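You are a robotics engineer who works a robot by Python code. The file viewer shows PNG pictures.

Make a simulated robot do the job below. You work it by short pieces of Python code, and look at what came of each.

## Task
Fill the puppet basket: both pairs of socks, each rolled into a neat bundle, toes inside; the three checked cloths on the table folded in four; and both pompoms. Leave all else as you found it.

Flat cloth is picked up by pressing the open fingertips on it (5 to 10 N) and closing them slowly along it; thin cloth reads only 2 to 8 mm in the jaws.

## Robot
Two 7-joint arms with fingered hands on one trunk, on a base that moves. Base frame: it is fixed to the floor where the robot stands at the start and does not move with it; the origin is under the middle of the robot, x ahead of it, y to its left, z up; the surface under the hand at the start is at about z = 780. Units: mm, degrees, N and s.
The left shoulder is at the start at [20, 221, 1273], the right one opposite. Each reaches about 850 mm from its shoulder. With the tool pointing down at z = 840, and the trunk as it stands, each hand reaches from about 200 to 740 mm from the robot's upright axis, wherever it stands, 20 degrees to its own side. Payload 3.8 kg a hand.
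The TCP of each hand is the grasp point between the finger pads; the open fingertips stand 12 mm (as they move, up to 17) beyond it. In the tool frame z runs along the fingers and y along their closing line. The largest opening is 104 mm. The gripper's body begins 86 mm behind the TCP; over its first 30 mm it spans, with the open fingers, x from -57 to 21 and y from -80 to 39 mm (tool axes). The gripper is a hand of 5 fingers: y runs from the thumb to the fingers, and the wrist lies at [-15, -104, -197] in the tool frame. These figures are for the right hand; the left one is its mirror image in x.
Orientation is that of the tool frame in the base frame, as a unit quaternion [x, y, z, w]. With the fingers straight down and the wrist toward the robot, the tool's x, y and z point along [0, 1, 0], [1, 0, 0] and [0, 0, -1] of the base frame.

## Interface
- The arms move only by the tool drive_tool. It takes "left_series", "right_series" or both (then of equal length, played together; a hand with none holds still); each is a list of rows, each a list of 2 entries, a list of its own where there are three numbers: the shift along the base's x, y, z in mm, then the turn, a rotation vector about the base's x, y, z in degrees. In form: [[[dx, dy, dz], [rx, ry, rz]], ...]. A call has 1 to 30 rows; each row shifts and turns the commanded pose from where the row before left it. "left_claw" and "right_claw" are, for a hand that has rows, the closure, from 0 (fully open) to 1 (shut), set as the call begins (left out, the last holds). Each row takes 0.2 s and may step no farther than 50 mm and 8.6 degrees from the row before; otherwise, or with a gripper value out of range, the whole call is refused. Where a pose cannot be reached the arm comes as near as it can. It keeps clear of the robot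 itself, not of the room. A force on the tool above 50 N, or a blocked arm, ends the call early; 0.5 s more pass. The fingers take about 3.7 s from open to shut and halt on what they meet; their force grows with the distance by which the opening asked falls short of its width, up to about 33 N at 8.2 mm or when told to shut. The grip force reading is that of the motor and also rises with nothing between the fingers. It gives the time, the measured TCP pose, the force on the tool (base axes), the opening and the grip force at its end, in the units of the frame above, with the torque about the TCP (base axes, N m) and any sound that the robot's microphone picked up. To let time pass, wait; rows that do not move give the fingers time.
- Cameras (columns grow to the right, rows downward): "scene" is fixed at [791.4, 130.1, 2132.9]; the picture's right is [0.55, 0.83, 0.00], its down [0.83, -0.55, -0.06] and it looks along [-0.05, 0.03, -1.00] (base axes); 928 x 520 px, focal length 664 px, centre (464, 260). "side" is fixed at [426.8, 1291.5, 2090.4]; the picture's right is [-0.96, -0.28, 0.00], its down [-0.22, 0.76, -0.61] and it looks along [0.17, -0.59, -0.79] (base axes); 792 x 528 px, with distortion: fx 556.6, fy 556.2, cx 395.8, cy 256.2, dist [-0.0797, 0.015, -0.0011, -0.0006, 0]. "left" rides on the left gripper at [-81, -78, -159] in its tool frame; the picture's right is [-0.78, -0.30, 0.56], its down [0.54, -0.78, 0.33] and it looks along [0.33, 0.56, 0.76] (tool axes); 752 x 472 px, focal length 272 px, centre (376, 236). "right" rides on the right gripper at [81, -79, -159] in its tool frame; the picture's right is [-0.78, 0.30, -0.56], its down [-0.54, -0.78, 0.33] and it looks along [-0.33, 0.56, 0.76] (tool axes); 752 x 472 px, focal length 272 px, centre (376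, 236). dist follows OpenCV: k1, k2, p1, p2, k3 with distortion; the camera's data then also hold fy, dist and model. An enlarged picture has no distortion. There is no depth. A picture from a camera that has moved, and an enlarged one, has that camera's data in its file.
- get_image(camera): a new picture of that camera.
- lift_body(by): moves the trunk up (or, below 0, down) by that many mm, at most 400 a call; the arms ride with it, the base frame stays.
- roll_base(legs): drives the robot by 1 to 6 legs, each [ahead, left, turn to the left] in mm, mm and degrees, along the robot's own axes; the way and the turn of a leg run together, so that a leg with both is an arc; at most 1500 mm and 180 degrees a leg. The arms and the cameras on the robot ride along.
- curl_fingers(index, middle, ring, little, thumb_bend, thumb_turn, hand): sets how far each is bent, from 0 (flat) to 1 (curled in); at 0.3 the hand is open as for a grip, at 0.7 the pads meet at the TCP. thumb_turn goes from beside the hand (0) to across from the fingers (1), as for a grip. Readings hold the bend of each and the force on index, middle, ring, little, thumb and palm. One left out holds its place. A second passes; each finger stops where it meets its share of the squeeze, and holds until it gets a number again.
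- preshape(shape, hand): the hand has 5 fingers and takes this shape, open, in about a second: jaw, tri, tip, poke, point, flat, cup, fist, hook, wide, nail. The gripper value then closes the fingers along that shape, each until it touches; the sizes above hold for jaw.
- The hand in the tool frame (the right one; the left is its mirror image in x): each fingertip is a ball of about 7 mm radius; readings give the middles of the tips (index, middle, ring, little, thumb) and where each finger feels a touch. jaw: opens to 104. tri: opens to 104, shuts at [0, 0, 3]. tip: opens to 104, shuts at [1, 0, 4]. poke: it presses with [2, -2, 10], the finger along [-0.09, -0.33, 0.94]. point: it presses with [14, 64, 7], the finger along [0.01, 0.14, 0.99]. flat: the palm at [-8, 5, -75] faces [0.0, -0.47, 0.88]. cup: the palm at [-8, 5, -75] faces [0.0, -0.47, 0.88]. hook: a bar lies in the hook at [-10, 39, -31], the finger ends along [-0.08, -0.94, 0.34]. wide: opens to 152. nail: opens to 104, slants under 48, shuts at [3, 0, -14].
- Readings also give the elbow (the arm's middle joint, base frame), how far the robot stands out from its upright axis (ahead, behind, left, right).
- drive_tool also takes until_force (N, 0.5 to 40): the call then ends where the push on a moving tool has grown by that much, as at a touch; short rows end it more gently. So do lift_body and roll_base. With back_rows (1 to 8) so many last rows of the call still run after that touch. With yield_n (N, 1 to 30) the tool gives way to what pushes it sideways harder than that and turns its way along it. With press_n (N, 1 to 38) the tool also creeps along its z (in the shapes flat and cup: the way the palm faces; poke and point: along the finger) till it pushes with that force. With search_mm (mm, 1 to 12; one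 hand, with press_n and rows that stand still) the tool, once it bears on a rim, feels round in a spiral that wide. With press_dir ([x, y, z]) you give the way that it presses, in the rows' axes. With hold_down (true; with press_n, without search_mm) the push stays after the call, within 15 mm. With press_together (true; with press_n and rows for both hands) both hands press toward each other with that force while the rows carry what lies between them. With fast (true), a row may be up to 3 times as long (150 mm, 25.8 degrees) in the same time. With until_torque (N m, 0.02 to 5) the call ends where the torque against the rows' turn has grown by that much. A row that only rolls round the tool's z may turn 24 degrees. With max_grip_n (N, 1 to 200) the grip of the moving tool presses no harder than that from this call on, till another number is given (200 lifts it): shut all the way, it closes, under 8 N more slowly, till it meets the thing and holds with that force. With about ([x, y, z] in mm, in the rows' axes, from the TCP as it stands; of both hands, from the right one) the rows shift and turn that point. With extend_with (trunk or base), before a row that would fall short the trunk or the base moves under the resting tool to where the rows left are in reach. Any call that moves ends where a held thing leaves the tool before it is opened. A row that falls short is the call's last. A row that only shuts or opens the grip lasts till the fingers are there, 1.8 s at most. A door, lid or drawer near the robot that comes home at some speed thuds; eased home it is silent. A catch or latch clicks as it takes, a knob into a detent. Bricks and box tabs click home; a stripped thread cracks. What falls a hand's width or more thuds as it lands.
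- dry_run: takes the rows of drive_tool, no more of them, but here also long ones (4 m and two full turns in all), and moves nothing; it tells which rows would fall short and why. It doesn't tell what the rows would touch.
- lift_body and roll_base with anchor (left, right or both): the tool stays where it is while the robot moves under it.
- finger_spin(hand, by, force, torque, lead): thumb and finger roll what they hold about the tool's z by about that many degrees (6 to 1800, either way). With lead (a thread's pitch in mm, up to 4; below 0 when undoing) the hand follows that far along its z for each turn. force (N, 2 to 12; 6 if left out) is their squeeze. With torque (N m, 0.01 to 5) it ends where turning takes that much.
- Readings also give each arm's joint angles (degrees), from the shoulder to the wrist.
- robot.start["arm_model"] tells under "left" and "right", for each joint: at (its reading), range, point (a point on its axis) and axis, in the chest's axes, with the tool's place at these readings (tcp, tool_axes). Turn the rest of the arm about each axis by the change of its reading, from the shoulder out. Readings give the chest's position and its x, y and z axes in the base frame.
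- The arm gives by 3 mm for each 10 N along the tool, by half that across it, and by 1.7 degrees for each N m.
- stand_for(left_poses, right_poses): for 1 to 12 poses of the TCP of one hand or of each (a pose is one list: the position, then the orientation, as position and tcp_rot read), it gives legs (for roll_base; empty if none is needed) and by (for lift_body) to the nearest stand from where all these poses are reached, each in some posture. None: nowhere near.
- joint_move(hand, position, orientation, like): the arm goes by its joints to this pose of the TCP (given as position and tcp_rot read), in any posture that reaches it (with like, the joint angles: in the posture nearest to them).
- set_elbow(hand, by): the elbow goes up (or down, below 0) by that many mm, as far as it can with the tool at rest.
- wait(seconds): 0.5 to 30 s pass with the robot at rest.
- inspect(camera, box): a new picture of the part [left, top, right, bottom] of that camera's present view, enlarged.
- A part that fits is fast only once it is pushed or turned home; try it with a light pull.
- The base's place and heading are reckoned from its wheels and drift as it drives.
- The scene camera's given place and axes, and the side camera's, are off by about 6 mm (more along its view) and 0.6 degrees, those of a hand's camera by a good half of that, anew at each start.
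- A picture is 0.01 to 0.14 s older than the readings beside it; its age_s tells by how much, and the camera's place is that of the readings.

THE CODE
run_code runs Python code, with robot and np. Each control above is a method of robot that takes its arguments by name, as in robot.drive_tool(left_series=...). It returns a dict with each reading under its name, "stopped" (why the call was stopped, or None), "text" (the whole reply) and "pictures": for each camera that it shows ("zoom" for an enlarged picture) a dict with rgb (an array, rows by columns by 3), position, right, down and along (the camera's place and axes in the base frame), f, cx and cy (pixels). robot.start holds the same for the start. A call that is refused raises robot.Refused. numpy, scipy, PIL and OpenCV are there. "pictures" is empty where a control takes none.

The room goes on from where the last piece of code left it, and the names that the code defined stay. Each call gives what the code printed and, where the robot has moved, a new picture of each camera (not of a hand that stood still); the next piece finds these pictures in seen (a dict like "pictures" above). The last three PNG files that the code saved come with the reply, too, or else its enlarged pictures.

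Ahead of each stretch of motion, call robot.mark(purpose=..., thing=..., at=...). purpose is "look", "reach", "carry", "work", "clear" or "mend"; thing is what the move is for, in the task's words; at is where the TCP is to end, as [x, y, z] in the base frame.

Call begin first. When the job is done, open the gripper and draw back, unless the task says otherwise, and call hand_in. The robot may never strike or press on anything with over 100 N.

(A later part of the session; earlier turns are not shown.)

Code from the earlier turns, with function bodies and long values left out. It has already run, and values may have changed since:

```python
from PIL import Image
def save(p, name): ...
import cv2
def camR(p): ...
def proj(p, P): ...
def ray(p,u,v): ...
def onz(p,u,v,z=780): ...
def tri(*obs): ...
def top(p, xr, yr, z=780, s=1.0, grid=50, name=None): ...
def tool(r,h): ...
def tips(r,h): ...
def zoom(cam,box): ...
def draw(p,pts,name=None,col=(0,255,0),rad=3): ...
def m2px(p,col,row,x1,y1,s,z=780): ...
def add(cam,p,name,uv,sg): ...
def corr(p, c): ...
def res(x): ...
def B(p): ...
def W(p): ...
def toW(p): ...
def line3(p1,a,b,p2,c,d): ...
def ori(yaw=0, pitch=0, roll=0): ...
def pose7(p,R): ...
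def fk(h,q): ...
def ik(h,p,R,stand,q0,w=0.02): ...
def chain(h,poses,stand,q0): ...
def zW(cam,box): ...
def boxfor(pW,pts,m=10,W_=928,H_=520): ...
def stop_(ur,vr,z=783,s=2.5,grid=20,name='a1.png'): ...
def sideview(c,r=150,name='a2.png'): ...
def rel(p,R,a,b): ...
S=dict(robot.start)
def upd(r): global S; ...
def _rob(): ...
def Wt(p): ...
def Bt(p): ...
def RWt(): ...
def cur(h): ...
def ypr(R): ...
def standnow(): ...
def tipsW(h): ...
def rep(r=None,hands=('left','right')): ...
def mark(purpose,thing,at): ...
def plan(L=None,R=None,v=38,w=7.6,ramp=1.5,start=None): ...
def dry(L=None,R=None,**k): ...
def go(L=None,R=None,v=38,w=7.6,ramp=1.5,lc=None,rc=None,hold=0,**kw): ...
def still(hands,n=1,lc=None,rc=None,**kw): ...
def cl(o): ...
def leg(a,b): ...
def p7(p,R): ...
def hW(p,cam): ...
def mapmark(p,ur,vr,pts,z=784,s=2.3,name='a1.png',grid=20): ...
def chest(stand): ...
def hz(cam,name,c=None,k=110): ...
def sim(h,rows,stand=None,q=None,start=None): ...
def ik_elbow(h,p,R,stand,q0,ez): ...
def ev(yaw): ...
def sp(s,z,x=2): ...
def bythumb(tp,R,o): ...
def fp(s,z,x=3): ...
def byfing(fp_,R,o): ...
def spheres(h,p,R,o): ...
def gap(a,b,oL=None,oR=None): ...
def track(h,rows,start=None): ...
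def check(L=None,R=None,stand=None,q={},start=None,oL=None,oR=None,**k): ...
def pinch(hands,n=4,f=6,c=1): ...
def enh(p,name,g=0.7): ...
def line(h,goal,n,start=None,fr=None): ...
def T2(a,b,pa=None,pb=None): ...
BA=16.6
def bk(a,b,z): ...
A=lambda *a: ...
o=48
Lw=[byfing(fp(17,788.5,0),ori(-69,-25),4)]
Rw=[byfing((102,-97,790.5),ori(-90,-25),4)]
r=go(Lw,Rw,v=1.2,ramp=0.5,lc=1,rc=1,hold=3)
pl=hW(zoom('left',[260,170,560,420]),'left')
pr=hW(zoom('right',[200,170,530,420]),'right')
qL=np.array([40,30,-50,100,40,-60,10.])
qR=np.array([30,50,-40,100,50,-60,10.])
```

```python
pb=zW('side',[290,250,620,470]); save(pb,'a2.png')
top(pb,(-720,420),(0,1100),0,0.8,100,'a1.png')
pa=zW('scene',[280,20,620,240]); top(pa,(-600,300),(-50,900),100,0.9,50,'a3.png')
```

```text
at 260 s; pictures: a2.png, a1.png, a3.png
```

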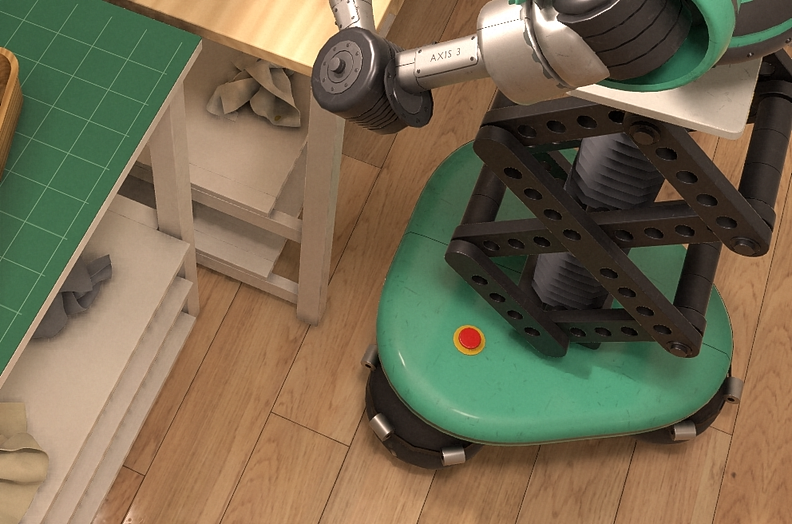

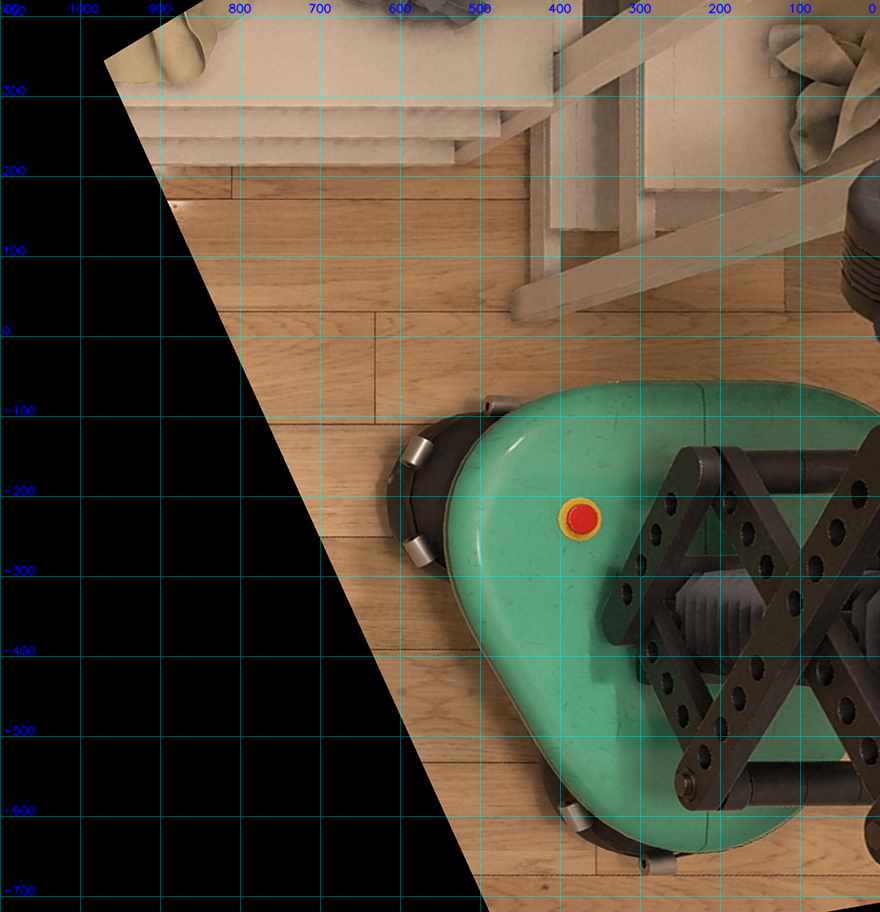

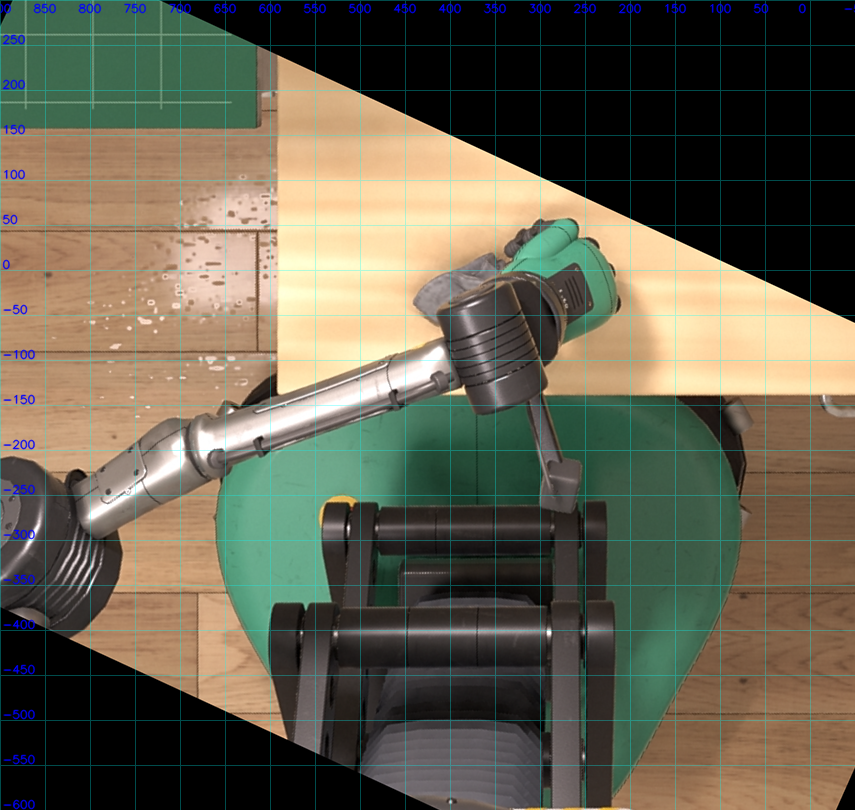

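```python
Lw=[(A(68,304,835),ori(-66,-22)),(A(110,335,915),ori(-35,-10)),(A(175,375,950),ori(5,0))]
Rw=[(A(103,-88,838),ori(-87,-22)),(A(120,-20,915),ori(-48,-10)),(A(150,95,950),ori(0,0))]
print(check(Lw,Rw,v=30,oL=0,oR=0))
mark('carry','both sock rolls',bk(-55,-145,805))
r=go(Lw,Rw,v=30); rep(r)
pl=hW(zoom('left',[260,170,560,420]),'left'); save(pl,'a1.png')
pr=hW(zoom('right',[200,170,530,420]),'right'); save(pr,'a2.png')
p2=sideview((160,240,900),200,'a3.png')
```

```text
left 15 rows err 0.0 0.0 elbow v min 618.0 z min 979.0 wrist v min 321.0 z min 1031.0 cam z min 986.0   
   q min [  49.   11.  -67.   96.   15. -107.    1.] max [ 51.  18. -52. 115.  46. -90.  59.] end [  51.   15.  -52.  112.   15. -107.   59.]
right 15 rows err 0.0 0.0 elbow v min -146.0 z min 1142.0 wrist v min -75.0 z min 1035.0 cam z min 990.0   
   q min [ 38.  80. -52. 101.  54. -82.  52.] max [ 48.  88. -46. 130.  68. -67. 111.] end [ 48.  80. -46. 130.  54. -67.  52.]
hand gap 68
True
  > left joints allow a turn about the tool's z of: [230.0, -20.0]
  > right joints allow a turn about the tool's z of: [120.0, -210.0]
  > stops so far: 1
left [175.  375.4 948.5] ypr [ 4.9  0.3 -0.2] open 0.0 grip 33.1 F [ 0.3  0.  -0.2] ff [0.1, 0.1, 0.0, 0.0, 0.1, 0.1] elbow [-55. 646. 993.] q [  52.   16.  -52.  111.   16. -106.   59.]
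right [149.2  95.9 946.8] ypr [-0.3 -0.1 -0.2] open 0.0 grip 33.0 F [-0.1  0.2 -0.3] ff [0.1, 0.0, 0.0, 0.0, 0.0, 0.0] elbow [-199. -139. 1141.] q [ 51.  80. -49. 129.  53. -67.  53.]
t 263.6 stand [-3.1020e+02  3.6500e+02  6.0000e-01  1.1841e+03]
at 264 s; pictures: scene, right, left, side, a1.png, a2.png, a3.png
```

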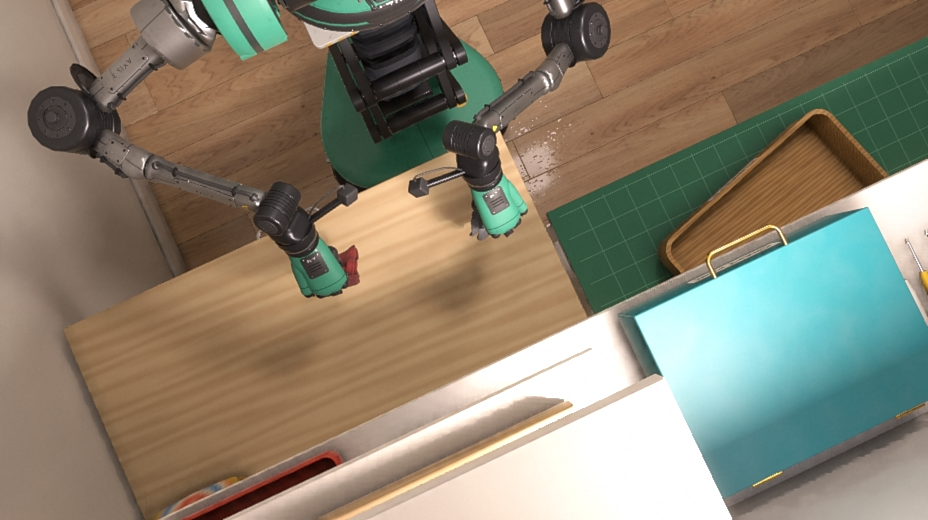

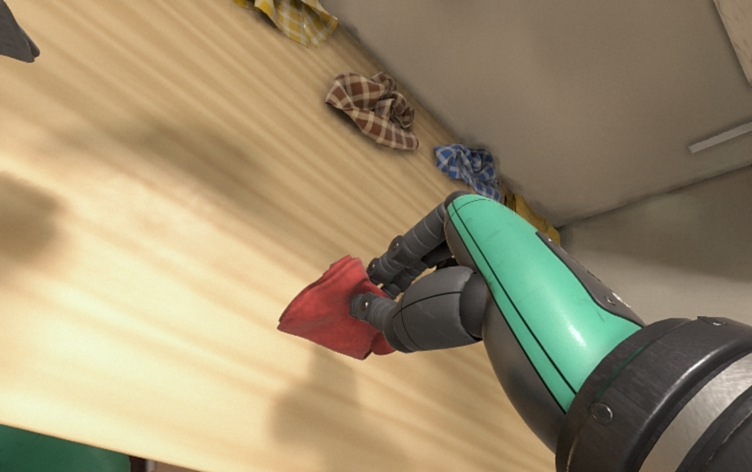

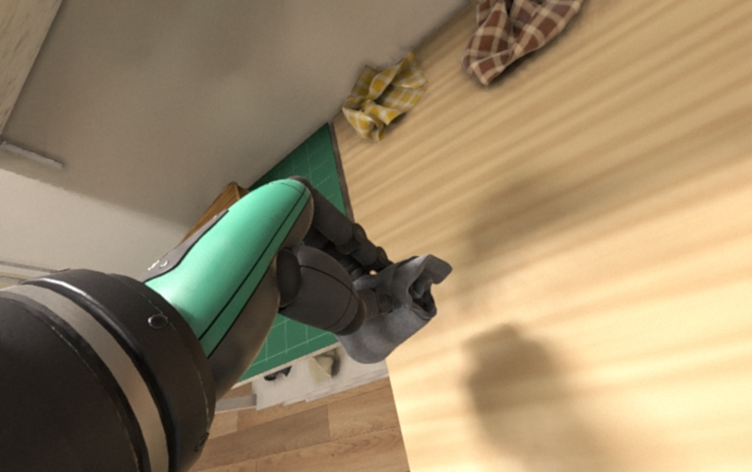

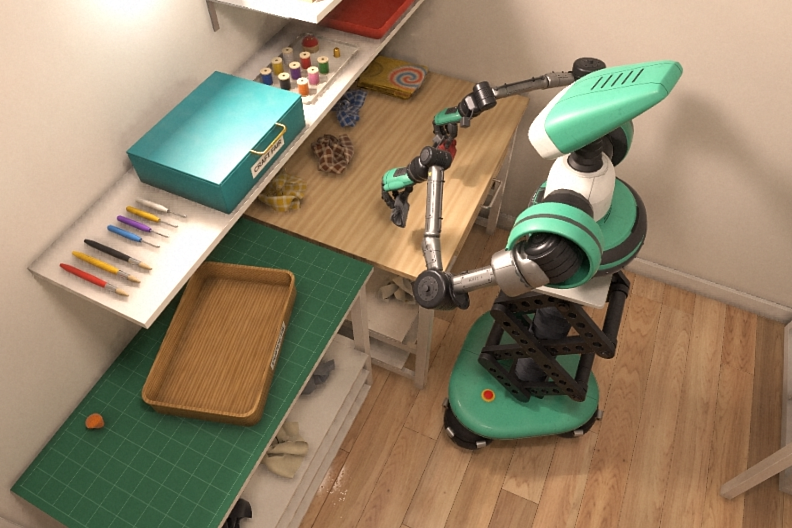

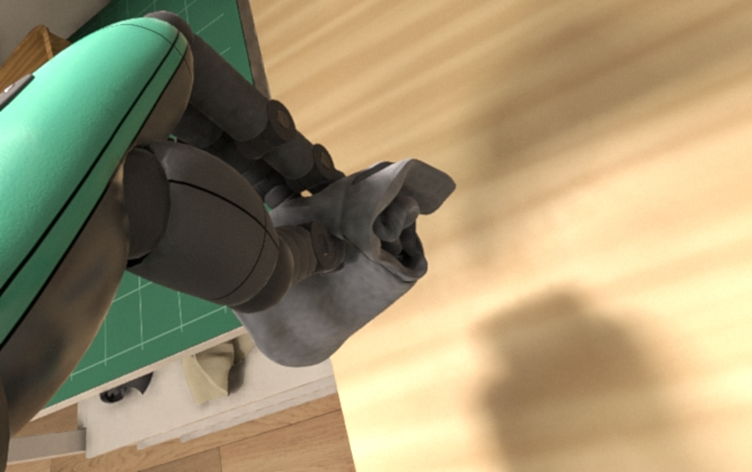

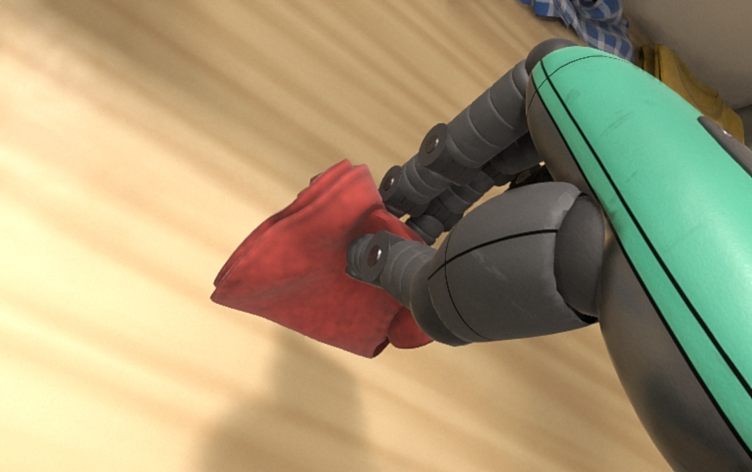

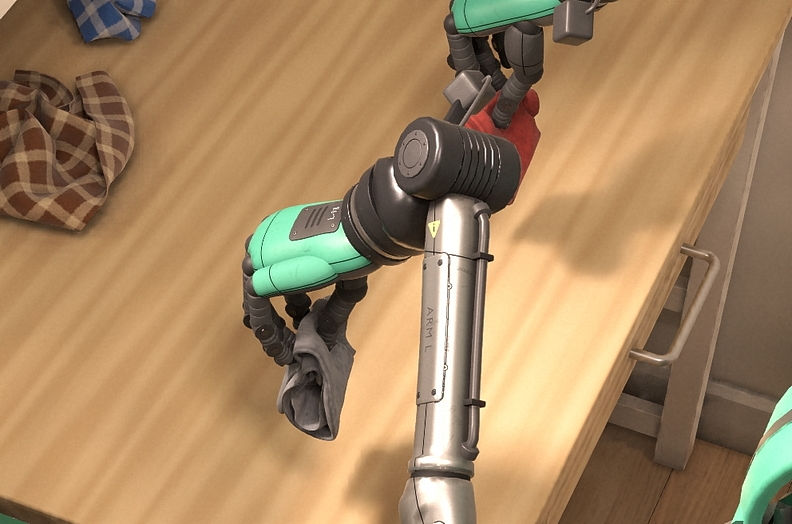

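```python
s0=standnow(); s1=(-295,640,0.3,s0[3]); s2=(-190,795,0,s0[3])
r=upd(robot.roll_base(legs=[leg(s0,s1),leg(s1,s2)])); rep(r)
pl=hW(seen['left'],'left') if False else hW(zoom('left',[0,0,752,472]),'left')
pr=hW(zoom('right',[0,0,752,472]),'right')
pb=zW('side',[130,200,430,400]); 
def overlay(p,pts,name,col=(0,255,0),r=4):
    im=np.ascontiguousarray(p['rgb']).copy()
    for q in pts:
        u,v=proj(p,np.array(q,float)); cv2.circle(im,(int(round(u)),int(round(v))),r,col,1,cv2.LINE_AA)
    Image.fromarray(im).save(name)
rim=[bk(a,b,862) for a in(-140,140) for b in np.linspace(-180,180,7)]+[bk(a,b,862) for b in(-210,210) for a in np.linspace(-110,110,5)]
tips=list(tipsW('left'))+list(tipsW('right'))
overlay(pb,rim+tips,'a1.png'); overlay(pr,rim,'a2.png'); overlay(pl,rim,'a3.png')
```

```text
> stops so far: 1
left [294.9 801.3 948.7] ypr [ 4.5  0.1 -0.2] open 0.0 grip 33.5 F [0.2 0.  0.2] ff [0.2, 0.0, 0.0, 0.1, 0.0, 0.0] elbow [  69. 1075.  993.] q [  52.   16.  -52.  111.   16. -106.   60.]
right [265.7 522.2 947. ] ypr [-1.  -0.1 -0.2] open 0.0 grip 33.0 F [ 0.1  0.2 -0.7] ff [0.1, 0.0, 0.0, 0.0, 0.0, 0.0] elbow [ -84.  293. 1142.] q [ 51.  80. -49. 129.  53. -67.  53.]
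t 270.0 stand [-1.9100e+02  7.9530e+02 -1.0000e-01  1.1841e+03]
at 270 s; pictures: scene, right, left, side, a1.png, a2.png, a3.png
```

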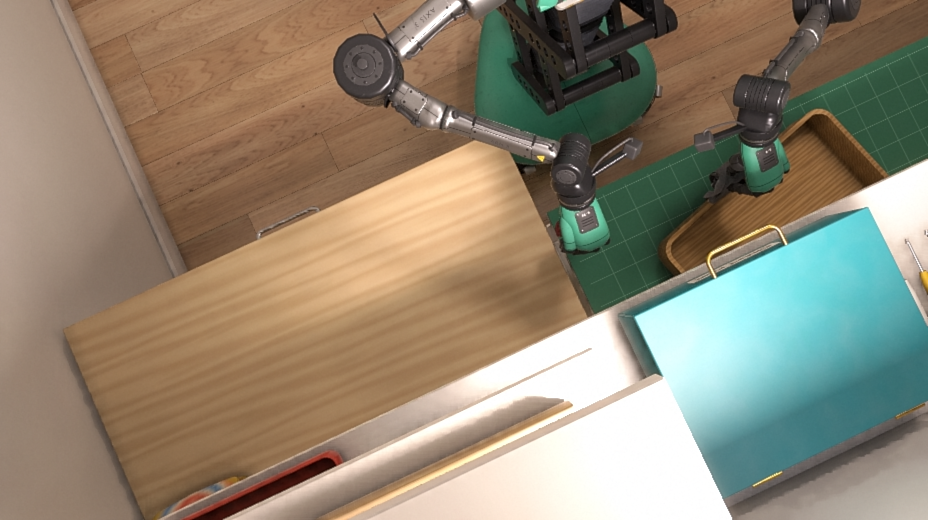

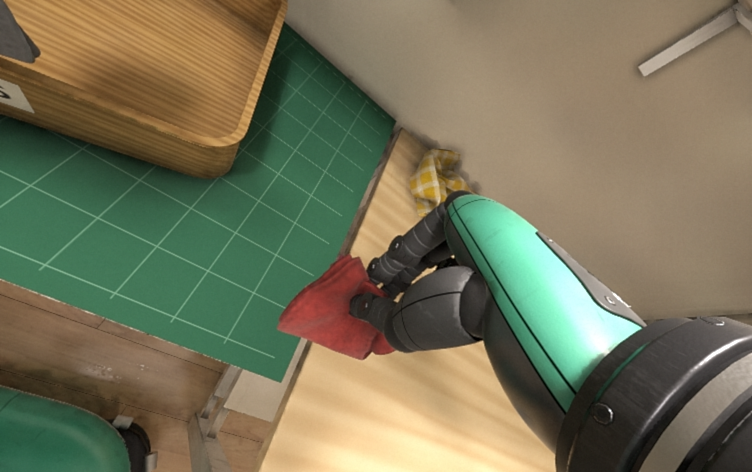

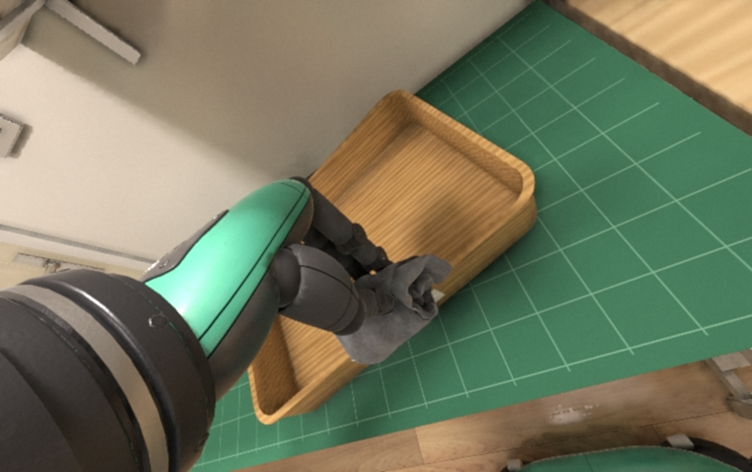

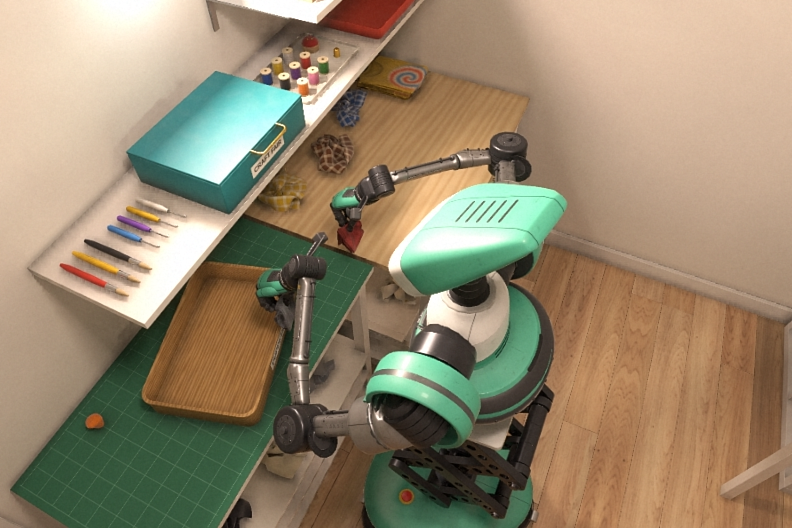

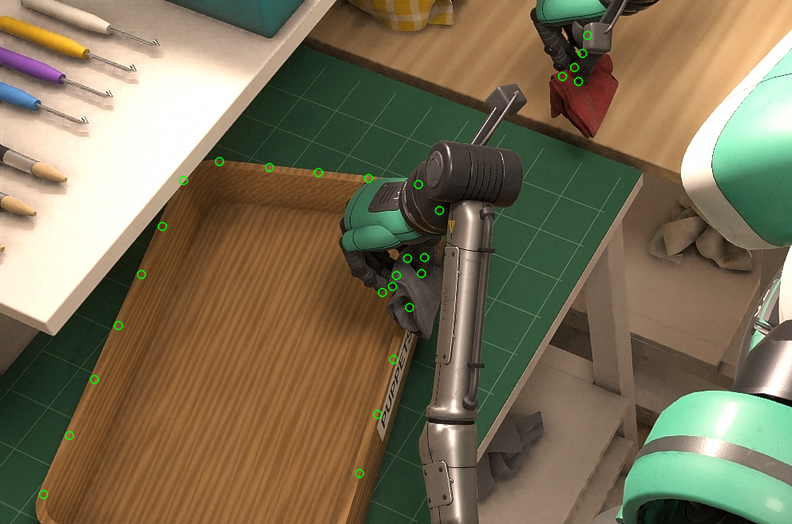

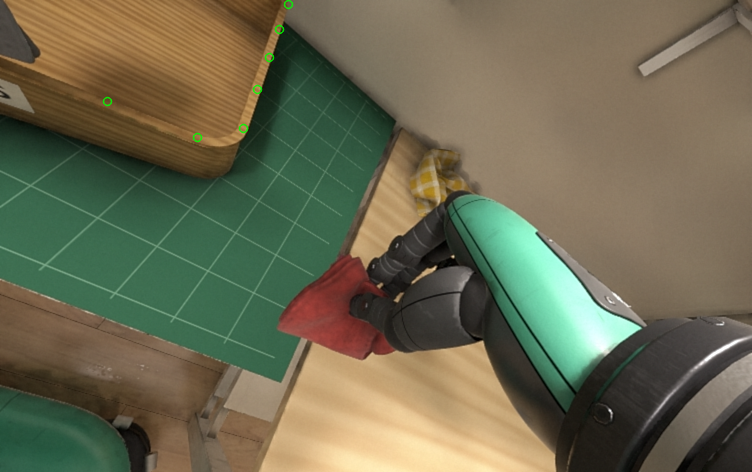

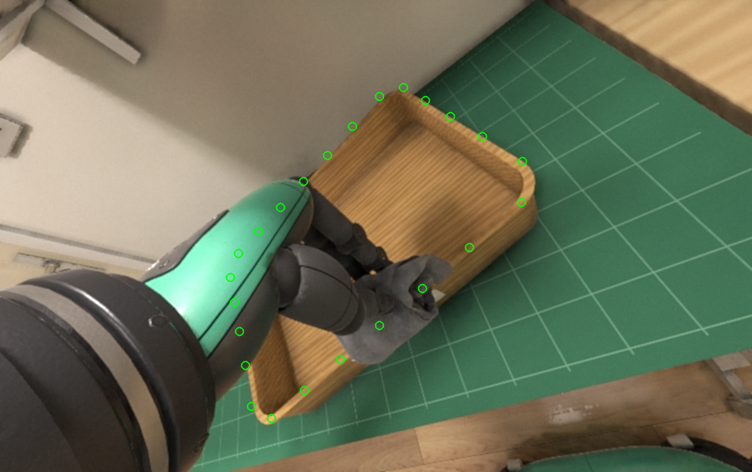

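```python
print(tri((pl,530,178),(pr,232,143)), onz(pl,412,122,788), onz(pl,398,94,855), onz(pl,265,418,855))
Lw=[(bk(-95,-125,925),ori(12,-3)),(bk(-88,-140,880),ori(BA,-6)),(bk(-88,-142,845),ori(BA,-8)),(bk(-64,-143,815),ori(BA,-15))]
print(check(Lw,None,v=20,oL=0))
```

```text
(array([365.5, 668.4, 849.3]), [0.3, 0.3]) [606.1812333  748.73072157 788.        ] [594.66343435 741.72122756 855.        ] [ 241.48185179 1052.55042077  855.        ]
left 13 rows err 0.0 0.0 elbow v min 955.0 z min 994.0 wrist v min 731.0 z min 1033.0 cam z min 989.0   
   q min [  52.   -8.  -55.   50.   12. -106.   60.] max [ 61.  15. -51. 110.  17. -83.  66.] end [ 61.  -8. -51.  50.  17. -83.  60.]
hand gap 65
True
at 270 s; pictures: none, as the robot has not moved
```

```python
BC=A(422,898,0)
Lw=[(bk(-95,-125,922),ori(12,-3)),(bk(-88,-140,880),ori(BA,-6)),(bk(-88,-142,845),ori(BA,-8)),(bk(-66,-143,815),ori(BA,-15))]
mark('carry','grey socks',bk(-62,-143,805))
r=go(Lw,None,v=[26,20,14,10]); rep(r,['left']); print(tipsW('left').round(1))
pl=hW(zoom('left',[260,150,560,400]),'left'); save(pl,'a1.png')
p2=sideview(bk(-70,-140,810),90,'a2.png')
```

```text
> left joints allow a turn about the tool's z of: [80.0, -20.0]
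  > stops so far: 1
left [399.4 742.2 815.1] ypr [ 16.7 -14.9  -0.2] open 0.0 grip 33.1 F [0.4 0.5 1.1] ff [0.1, 0.0, 0.1, 0.0, 0.1, 0.1] elbow [ 109.  970. 1051.] q [ 67.  -4. -64.  50.  31. -81.  66.]
t 273.4 stand [-1.9110e+02  7.9520e+02 -1.0000e-01  1.1839e+03]
[[403.1 735.6 810.5]
 [399.2 755.4 808. ]
 [393.  768.9 813.5]
 [390.9 785.2 826.3]
 [383.  743.2 816.2]]
at 274 s; pictures: scene, left, side, a1.png, a2.png
```

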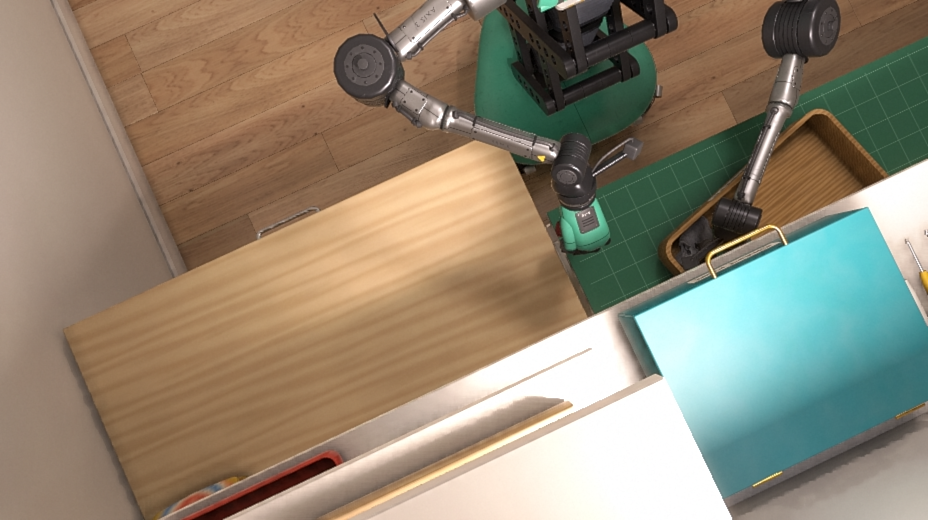

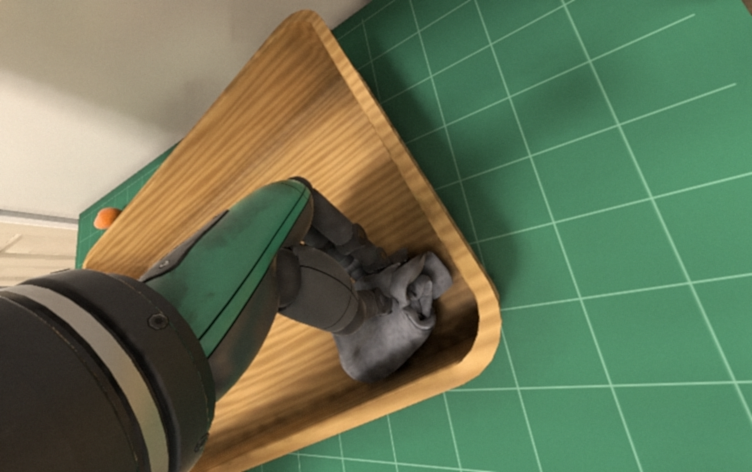

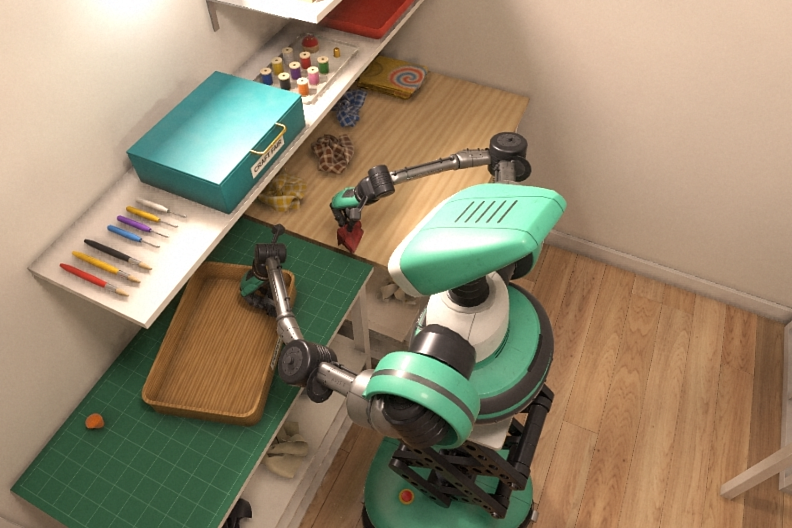

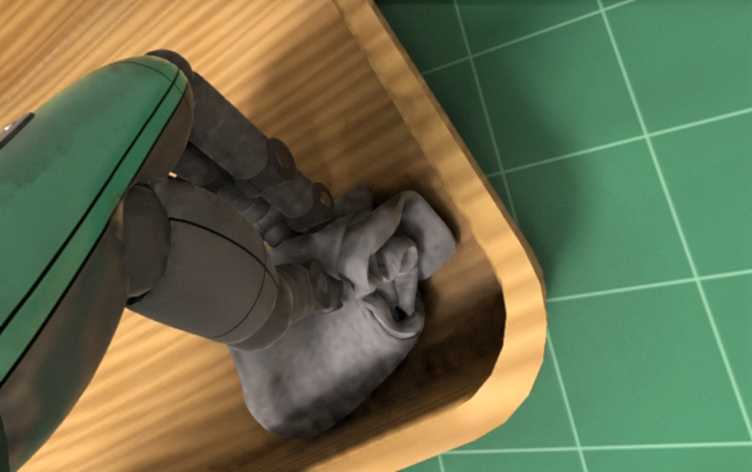

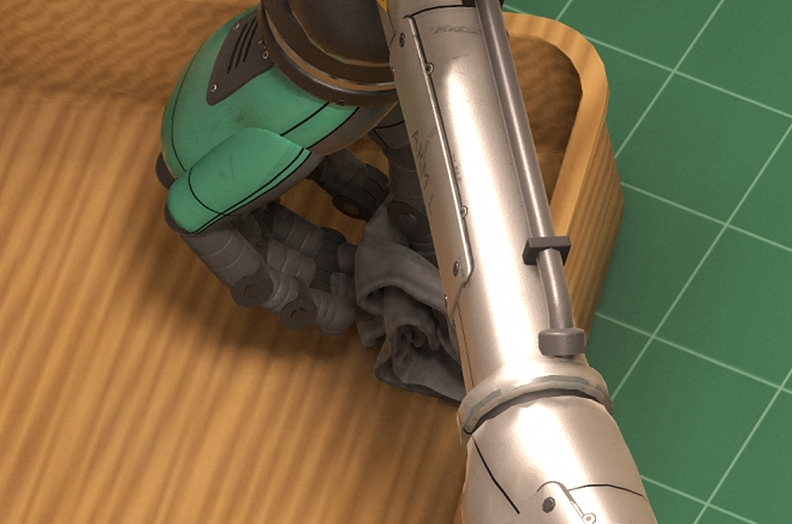

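```python
pl=hW(zoom('left',[350,210,480,320]),'left'); 
im=pl['rgb'].astype(float); im=(255*(im/255)**0.6).astype(np.uint8); Image.fromarray(im).save('a1.png')
pa=zW('scene',[665,205,745,275]); im=pa['rgb'].astype(float); im=(255*(im/255)**0.6).astype(np.uint8); Image.fromarray(im).save('a2.png')
```

```text
at 276 s; pictures: a1.png, a2.png
```

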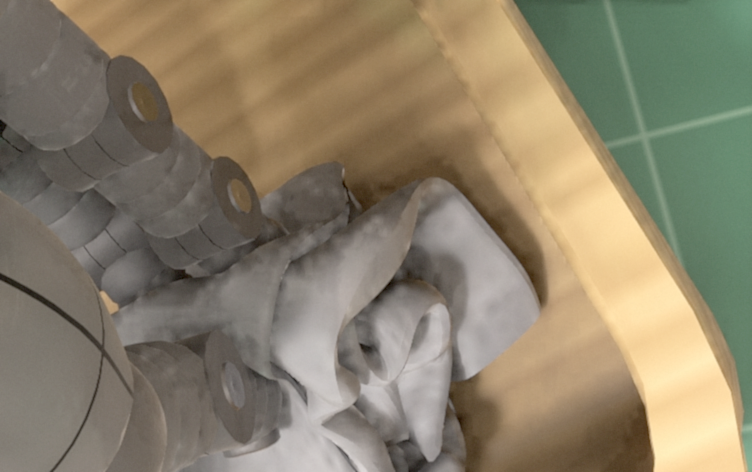

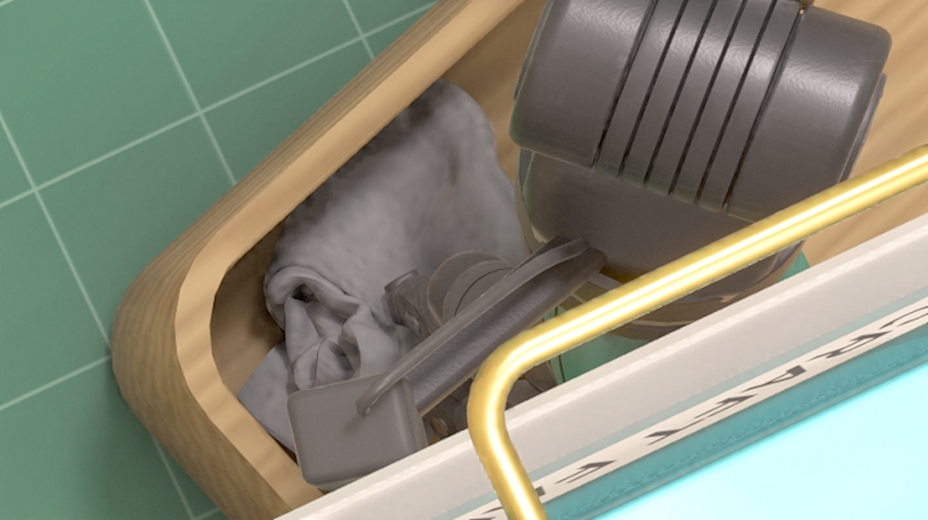

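```python
def ab(q):
    ea,eb=ev(BA); d=np.array(q,float)-BC; return np.round([d@ea,d@eb,q[2]])
for nm,q in [('outer cuff corner',(340,163)),('outer2',(355,210)),('inner corner',(538,310)),('inner rear',(435,180)),('floor edge',(545,250))]:
    print(nm,[ab(onz(pl,*q,z)) for z in (788,795,805)])
print(ab(cur('left')[0]), [ab(t) for t in tipsW('left')])
```

```text
outer cuff corner [array([ -50., -164.,  788.]), array([ -52., -166.,  795.]), array([ -55., -169.,  805.])]
outer2 [array([ -59., -163.,  788.]), array([ -61., -165.,  795.]), array([ -63., -168.,  805.])]
inner corner [array([ -90., -183.,  788.]), array([ -91., -184.,  795.]), array([ -91., -186.,  805.])]
inner rear [array([ -62., -178.,  788.]), array([ -63., -180.,  795.]), array([ -66., -182.,  805.])]
floor edge [array([ -82., -189.,  788.]), array([ -83., -190.,  795.]), array([ -84., -192.,  805.])]
[ -66. -143.  815.] [array([ -64., -150.,  811.]), array([ -63., -130.,  808.]), array([ -65., -115.,  813.]), array([-62., -99., 826.]), array([ -82., -137.,  816.])]
at 276 s; pictures: none, as the robot has not moved
```

```python
Lw=[(bk(-74,-141,832),ori(BA,-19)),(bk(-84,-139,836),ori(BA,-24)),(bk(-72,-138,826),ori(BA,-25)),(bk(-52,-138,820),ori(BA,-22)),(bk(-42,-138,808),ori(BA,-18))]
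print(check(Lw,None,v=9,oL=0))
```

```text
left 11 rows err 0.0 0.0 elbow v min 948.0 z min 1050.0 wrist v min 743.0 z min 1028.0 cam z min 984.0   
   q min [ 67.  -8. -64.  37.  31. -87.  57.] max [ 71.  -3. -60.  52.  38. -76.  66.] end [ 70.  -8. -62.  37.  34. -76.  59.]
hand gap 119
True
at 276 s; pictures: none, as the robot has not moved
```

```python
r=go(Lw,None,v=9); rep(r,['left']); print([ab(t) for t in tipsW('left')])
def bright(p,name,g=0.6):
    im=p['rgb'].astype(float); im=(255*(im/255)**g).astype(np.uint8); Image.fromarray(im).save(name)
pl=hW(zoom('left',[300,190,520,380]),'left'); bright(pl,'a1.png')
p2=sideview(bk(-60,-140,810),70,None); bright(p2,'a2.png')
```

```text
> left joints allow a turn about the tool's z of: [60.0, -10.0]
  > stops so far: 1
left [421.2 753.7 808.3] ypr [ 16.3 -18.3   0.3] open 0.0 grip 32.6 F [0.4 1.1 2.1] ff [0.0, 0.0, 0.0, 0.0, 0.0, 0.2] elbow [ 122.  949. 1091.] q [ 77.  -8. -81.  33.  53. -71.  62.]
t 279.6 stand [-1.9110e+02  7.9520e+02 -1.0000e-01  1.1838e+03]
[array([ -39., -145.,  803.]), array([ -39., -125.,  801.]), array([ -40., -111.,  807.]), array([-37., -95., 820.]), array([ -57., -132.,  810.])]
at 280 s; pictures: scene, left, side, a1.png, a2.png
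```

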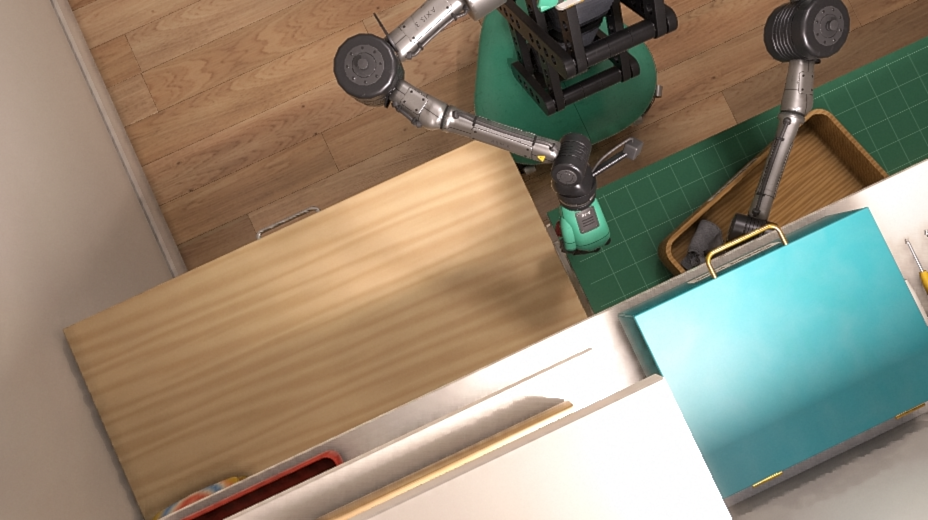

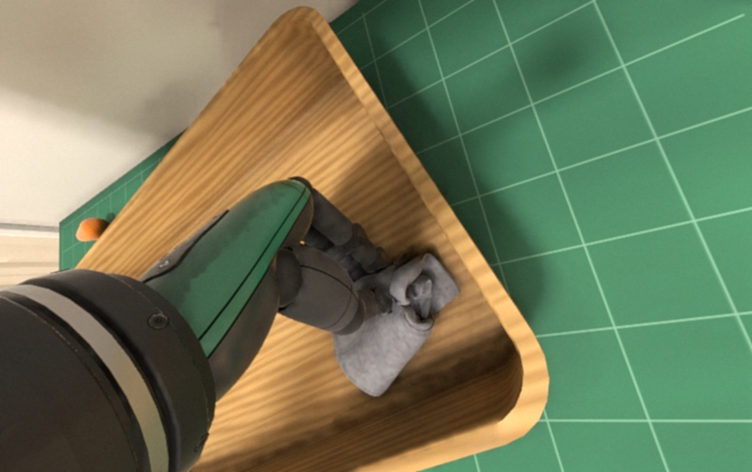

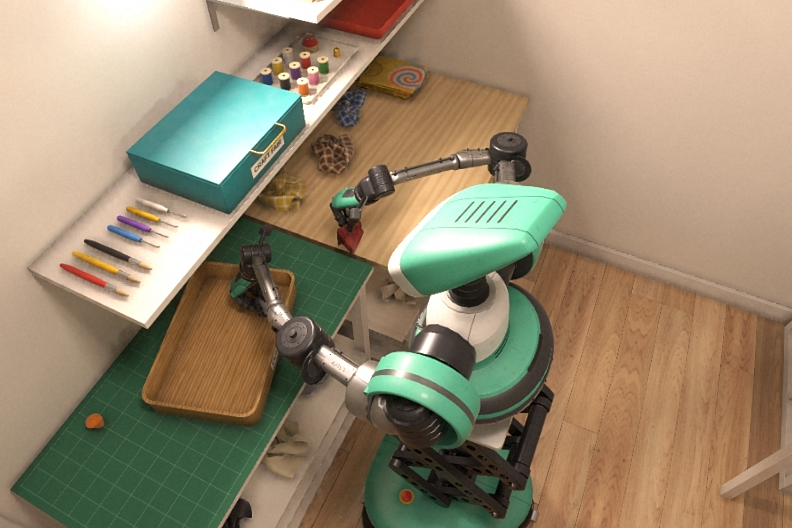

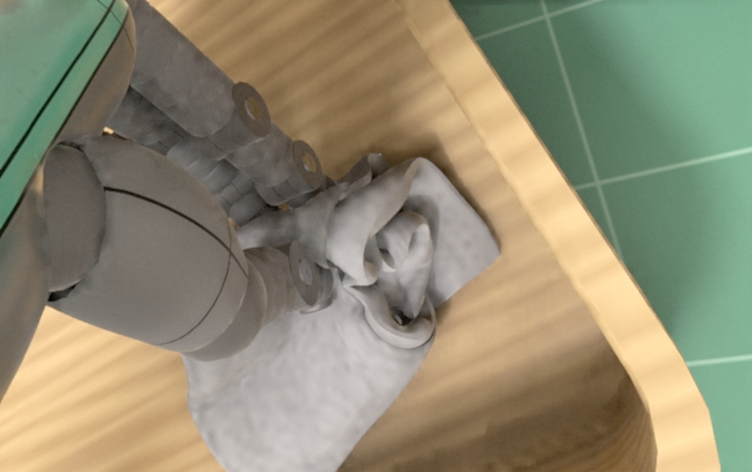

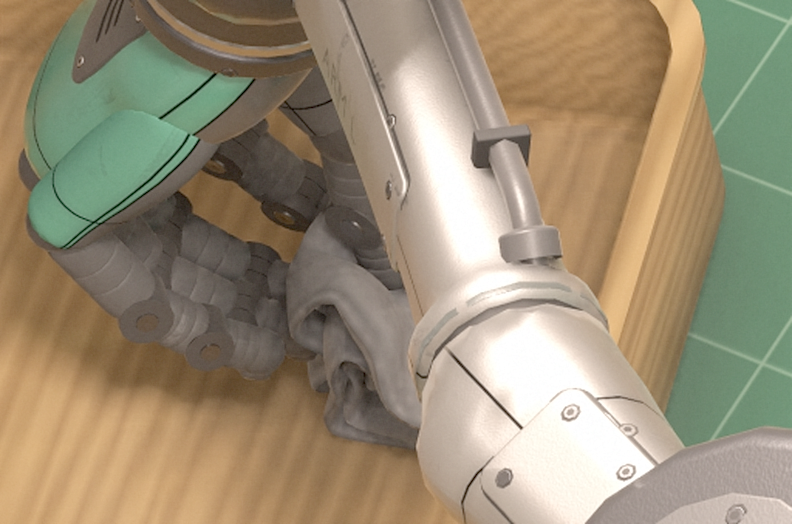

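```python
mark('clear','grey socks',bk(-60,40,930))
Lw=[bythumb(bk(-59,-135,817),ori(BA,-16),34)]
print(check(Lw,None,v=3,oL=34))
r=go(Lw,None,v=3,ramp=0.5,lc=cl(36),hold=1); rep(r,['left']); print([ab(t) for t in tipsW('left')])
pl=hW(zoom('left',[280,190,540,420]),'left'); bright(pl,'a1.png')
p2=sideview(bk(-60,-140,810),70,None); bright(p2,'a2.png')
```

```text
left 5 rows err 0.0 0.0 elbow v min 955.0 z min 1090.0 wrist v min 757.0 z min 1029.0 cam z min 984.0   
   q min [ 77.  -6. -81.  36.  51. -72.  63.] max [ 77.  -4. -81.  39.  52. -72.  65.] end [ 77.  -4. -81.  39.  51. -72.  65.]
hand gap 147
True
  > left joints allow a turn about the tool's z of: [70.0, -10.0]
  > stops so far: 1
left [427.4 758.9 812.7] ypr [ 16.6 -15.9  -0.3] open 33.4 grip 5.1 F [0.5 0.7 0.7] ff [0.0, 0.0, 0.1, 0.0, 0.1, 0.1] elbow [ 124.  962. 1090.] q [ 77.  -5. -81.  38.  51. -71.  64.]
t 281.4 stand [-1.9110e+02  7.9520e+02 -1.0000e-01  1.1839e+03]
[array([ -14., -141.,  802.]), array([ -12., -123.,  803.]), array([ -13., -108.,  807.]), array([ -9., -91., 818.]), array([ -54., -135.,  817.])]
at 282 s; pictures: scene, left, side, a1.png, a2.png
```

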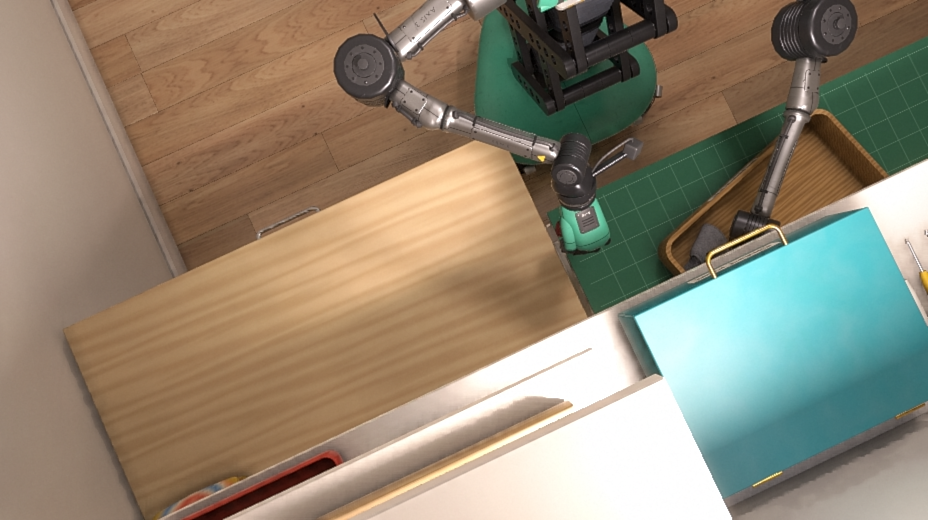

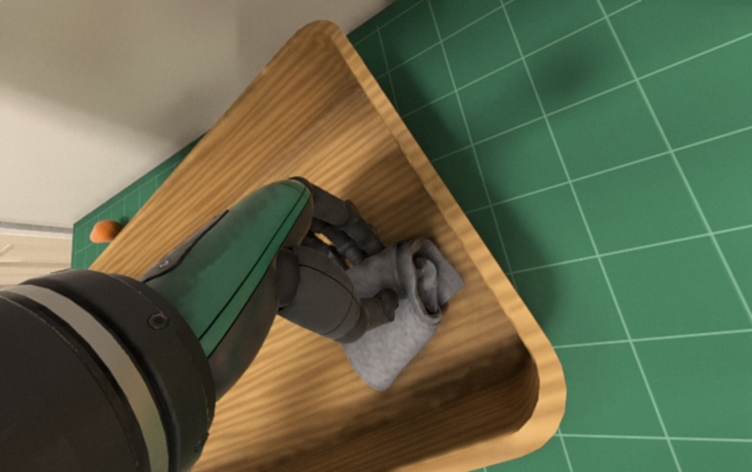

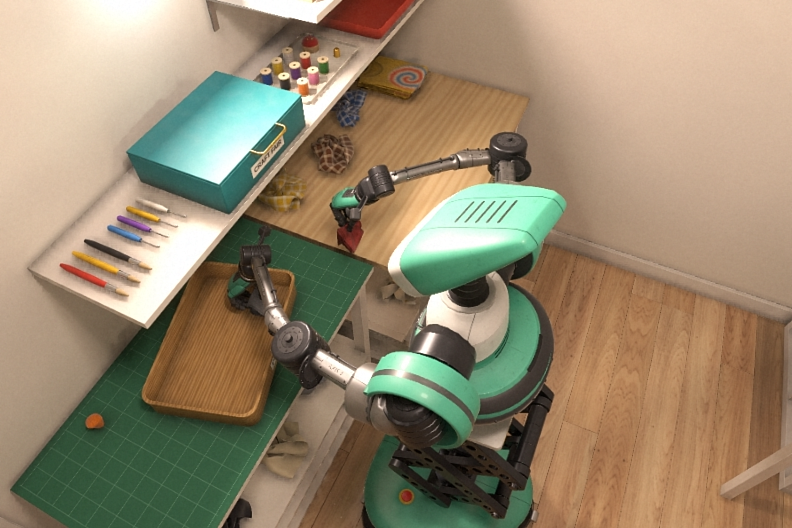

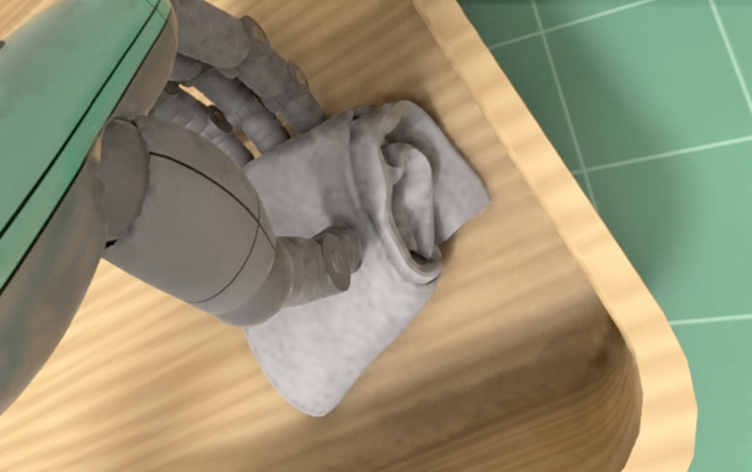

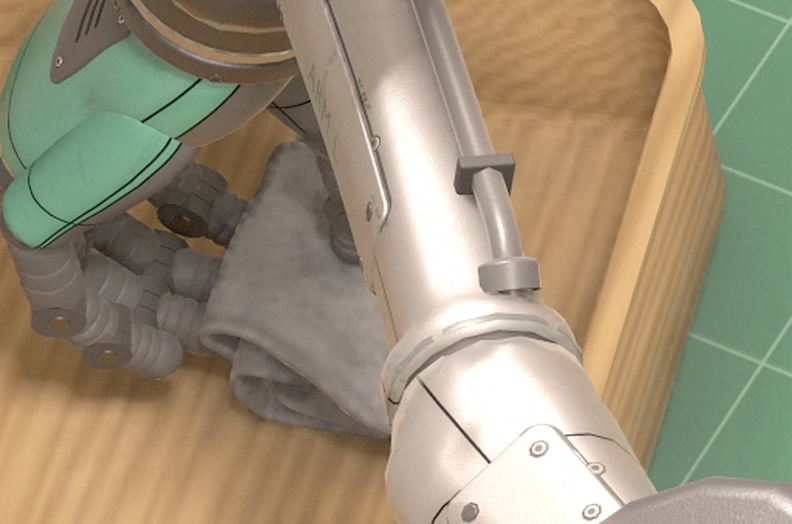

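```python
p0,R0=cur('left'); ea,eb=ev(BA)
Lw=[(p0-ea*21+[0,0,-1],R0)]
r=go(Lw,None,v=8,ramp=1)
p0,R0=cur('left')
Lw=[(p0+ea*12+[0,0,10],ori(BA,-15)),(p0+ea*16+[0,0,55],ori(BA,-10)),(bk(-70,-30,915),ori(8,0)),(bk(-110,110,935),ori(0,5))]
Rw=[(cur('right')[0]+[2,2,0],cur('right')[1]),(cur('right')[0]+[12,12,0],ori(1,2)),(A(335,610,942),ori(8,6)),(bk(-20,-135,928),ori(14,10))]
print(check(Lw,Rw,v=[8,16,30,30],oL=44,oR=0))
```

```text
left 17 rows err 0.0 0.0 elbow v min 979.0 z min 1083.0 wrist v min 753.0 z min 1030.0 cam z min 987.0   
   q min [ 76.  -1. -83.  47.  40. -83.  69.] max [ 81.  65. -82. 130.  49. -72.  78.] end [ 78.  65. -82. 130.  40. -72.  71.]
right 17 rows err 0.0 0.0 elbow v min 290.0 z min 1054.0 wrist v min 510.0 z min 1104.0 cam z min 1071.0 SHELF!  
   q min [ 51.  26. -63.  88.  32. -70.  43.] max [ 66.  80. -49. 130.  53. -65.  53.] end [ 66.  26. -63.  88.  32. -65.  43.]
hand gap 38
False
at 284 s; pictures: scene, left, side
```

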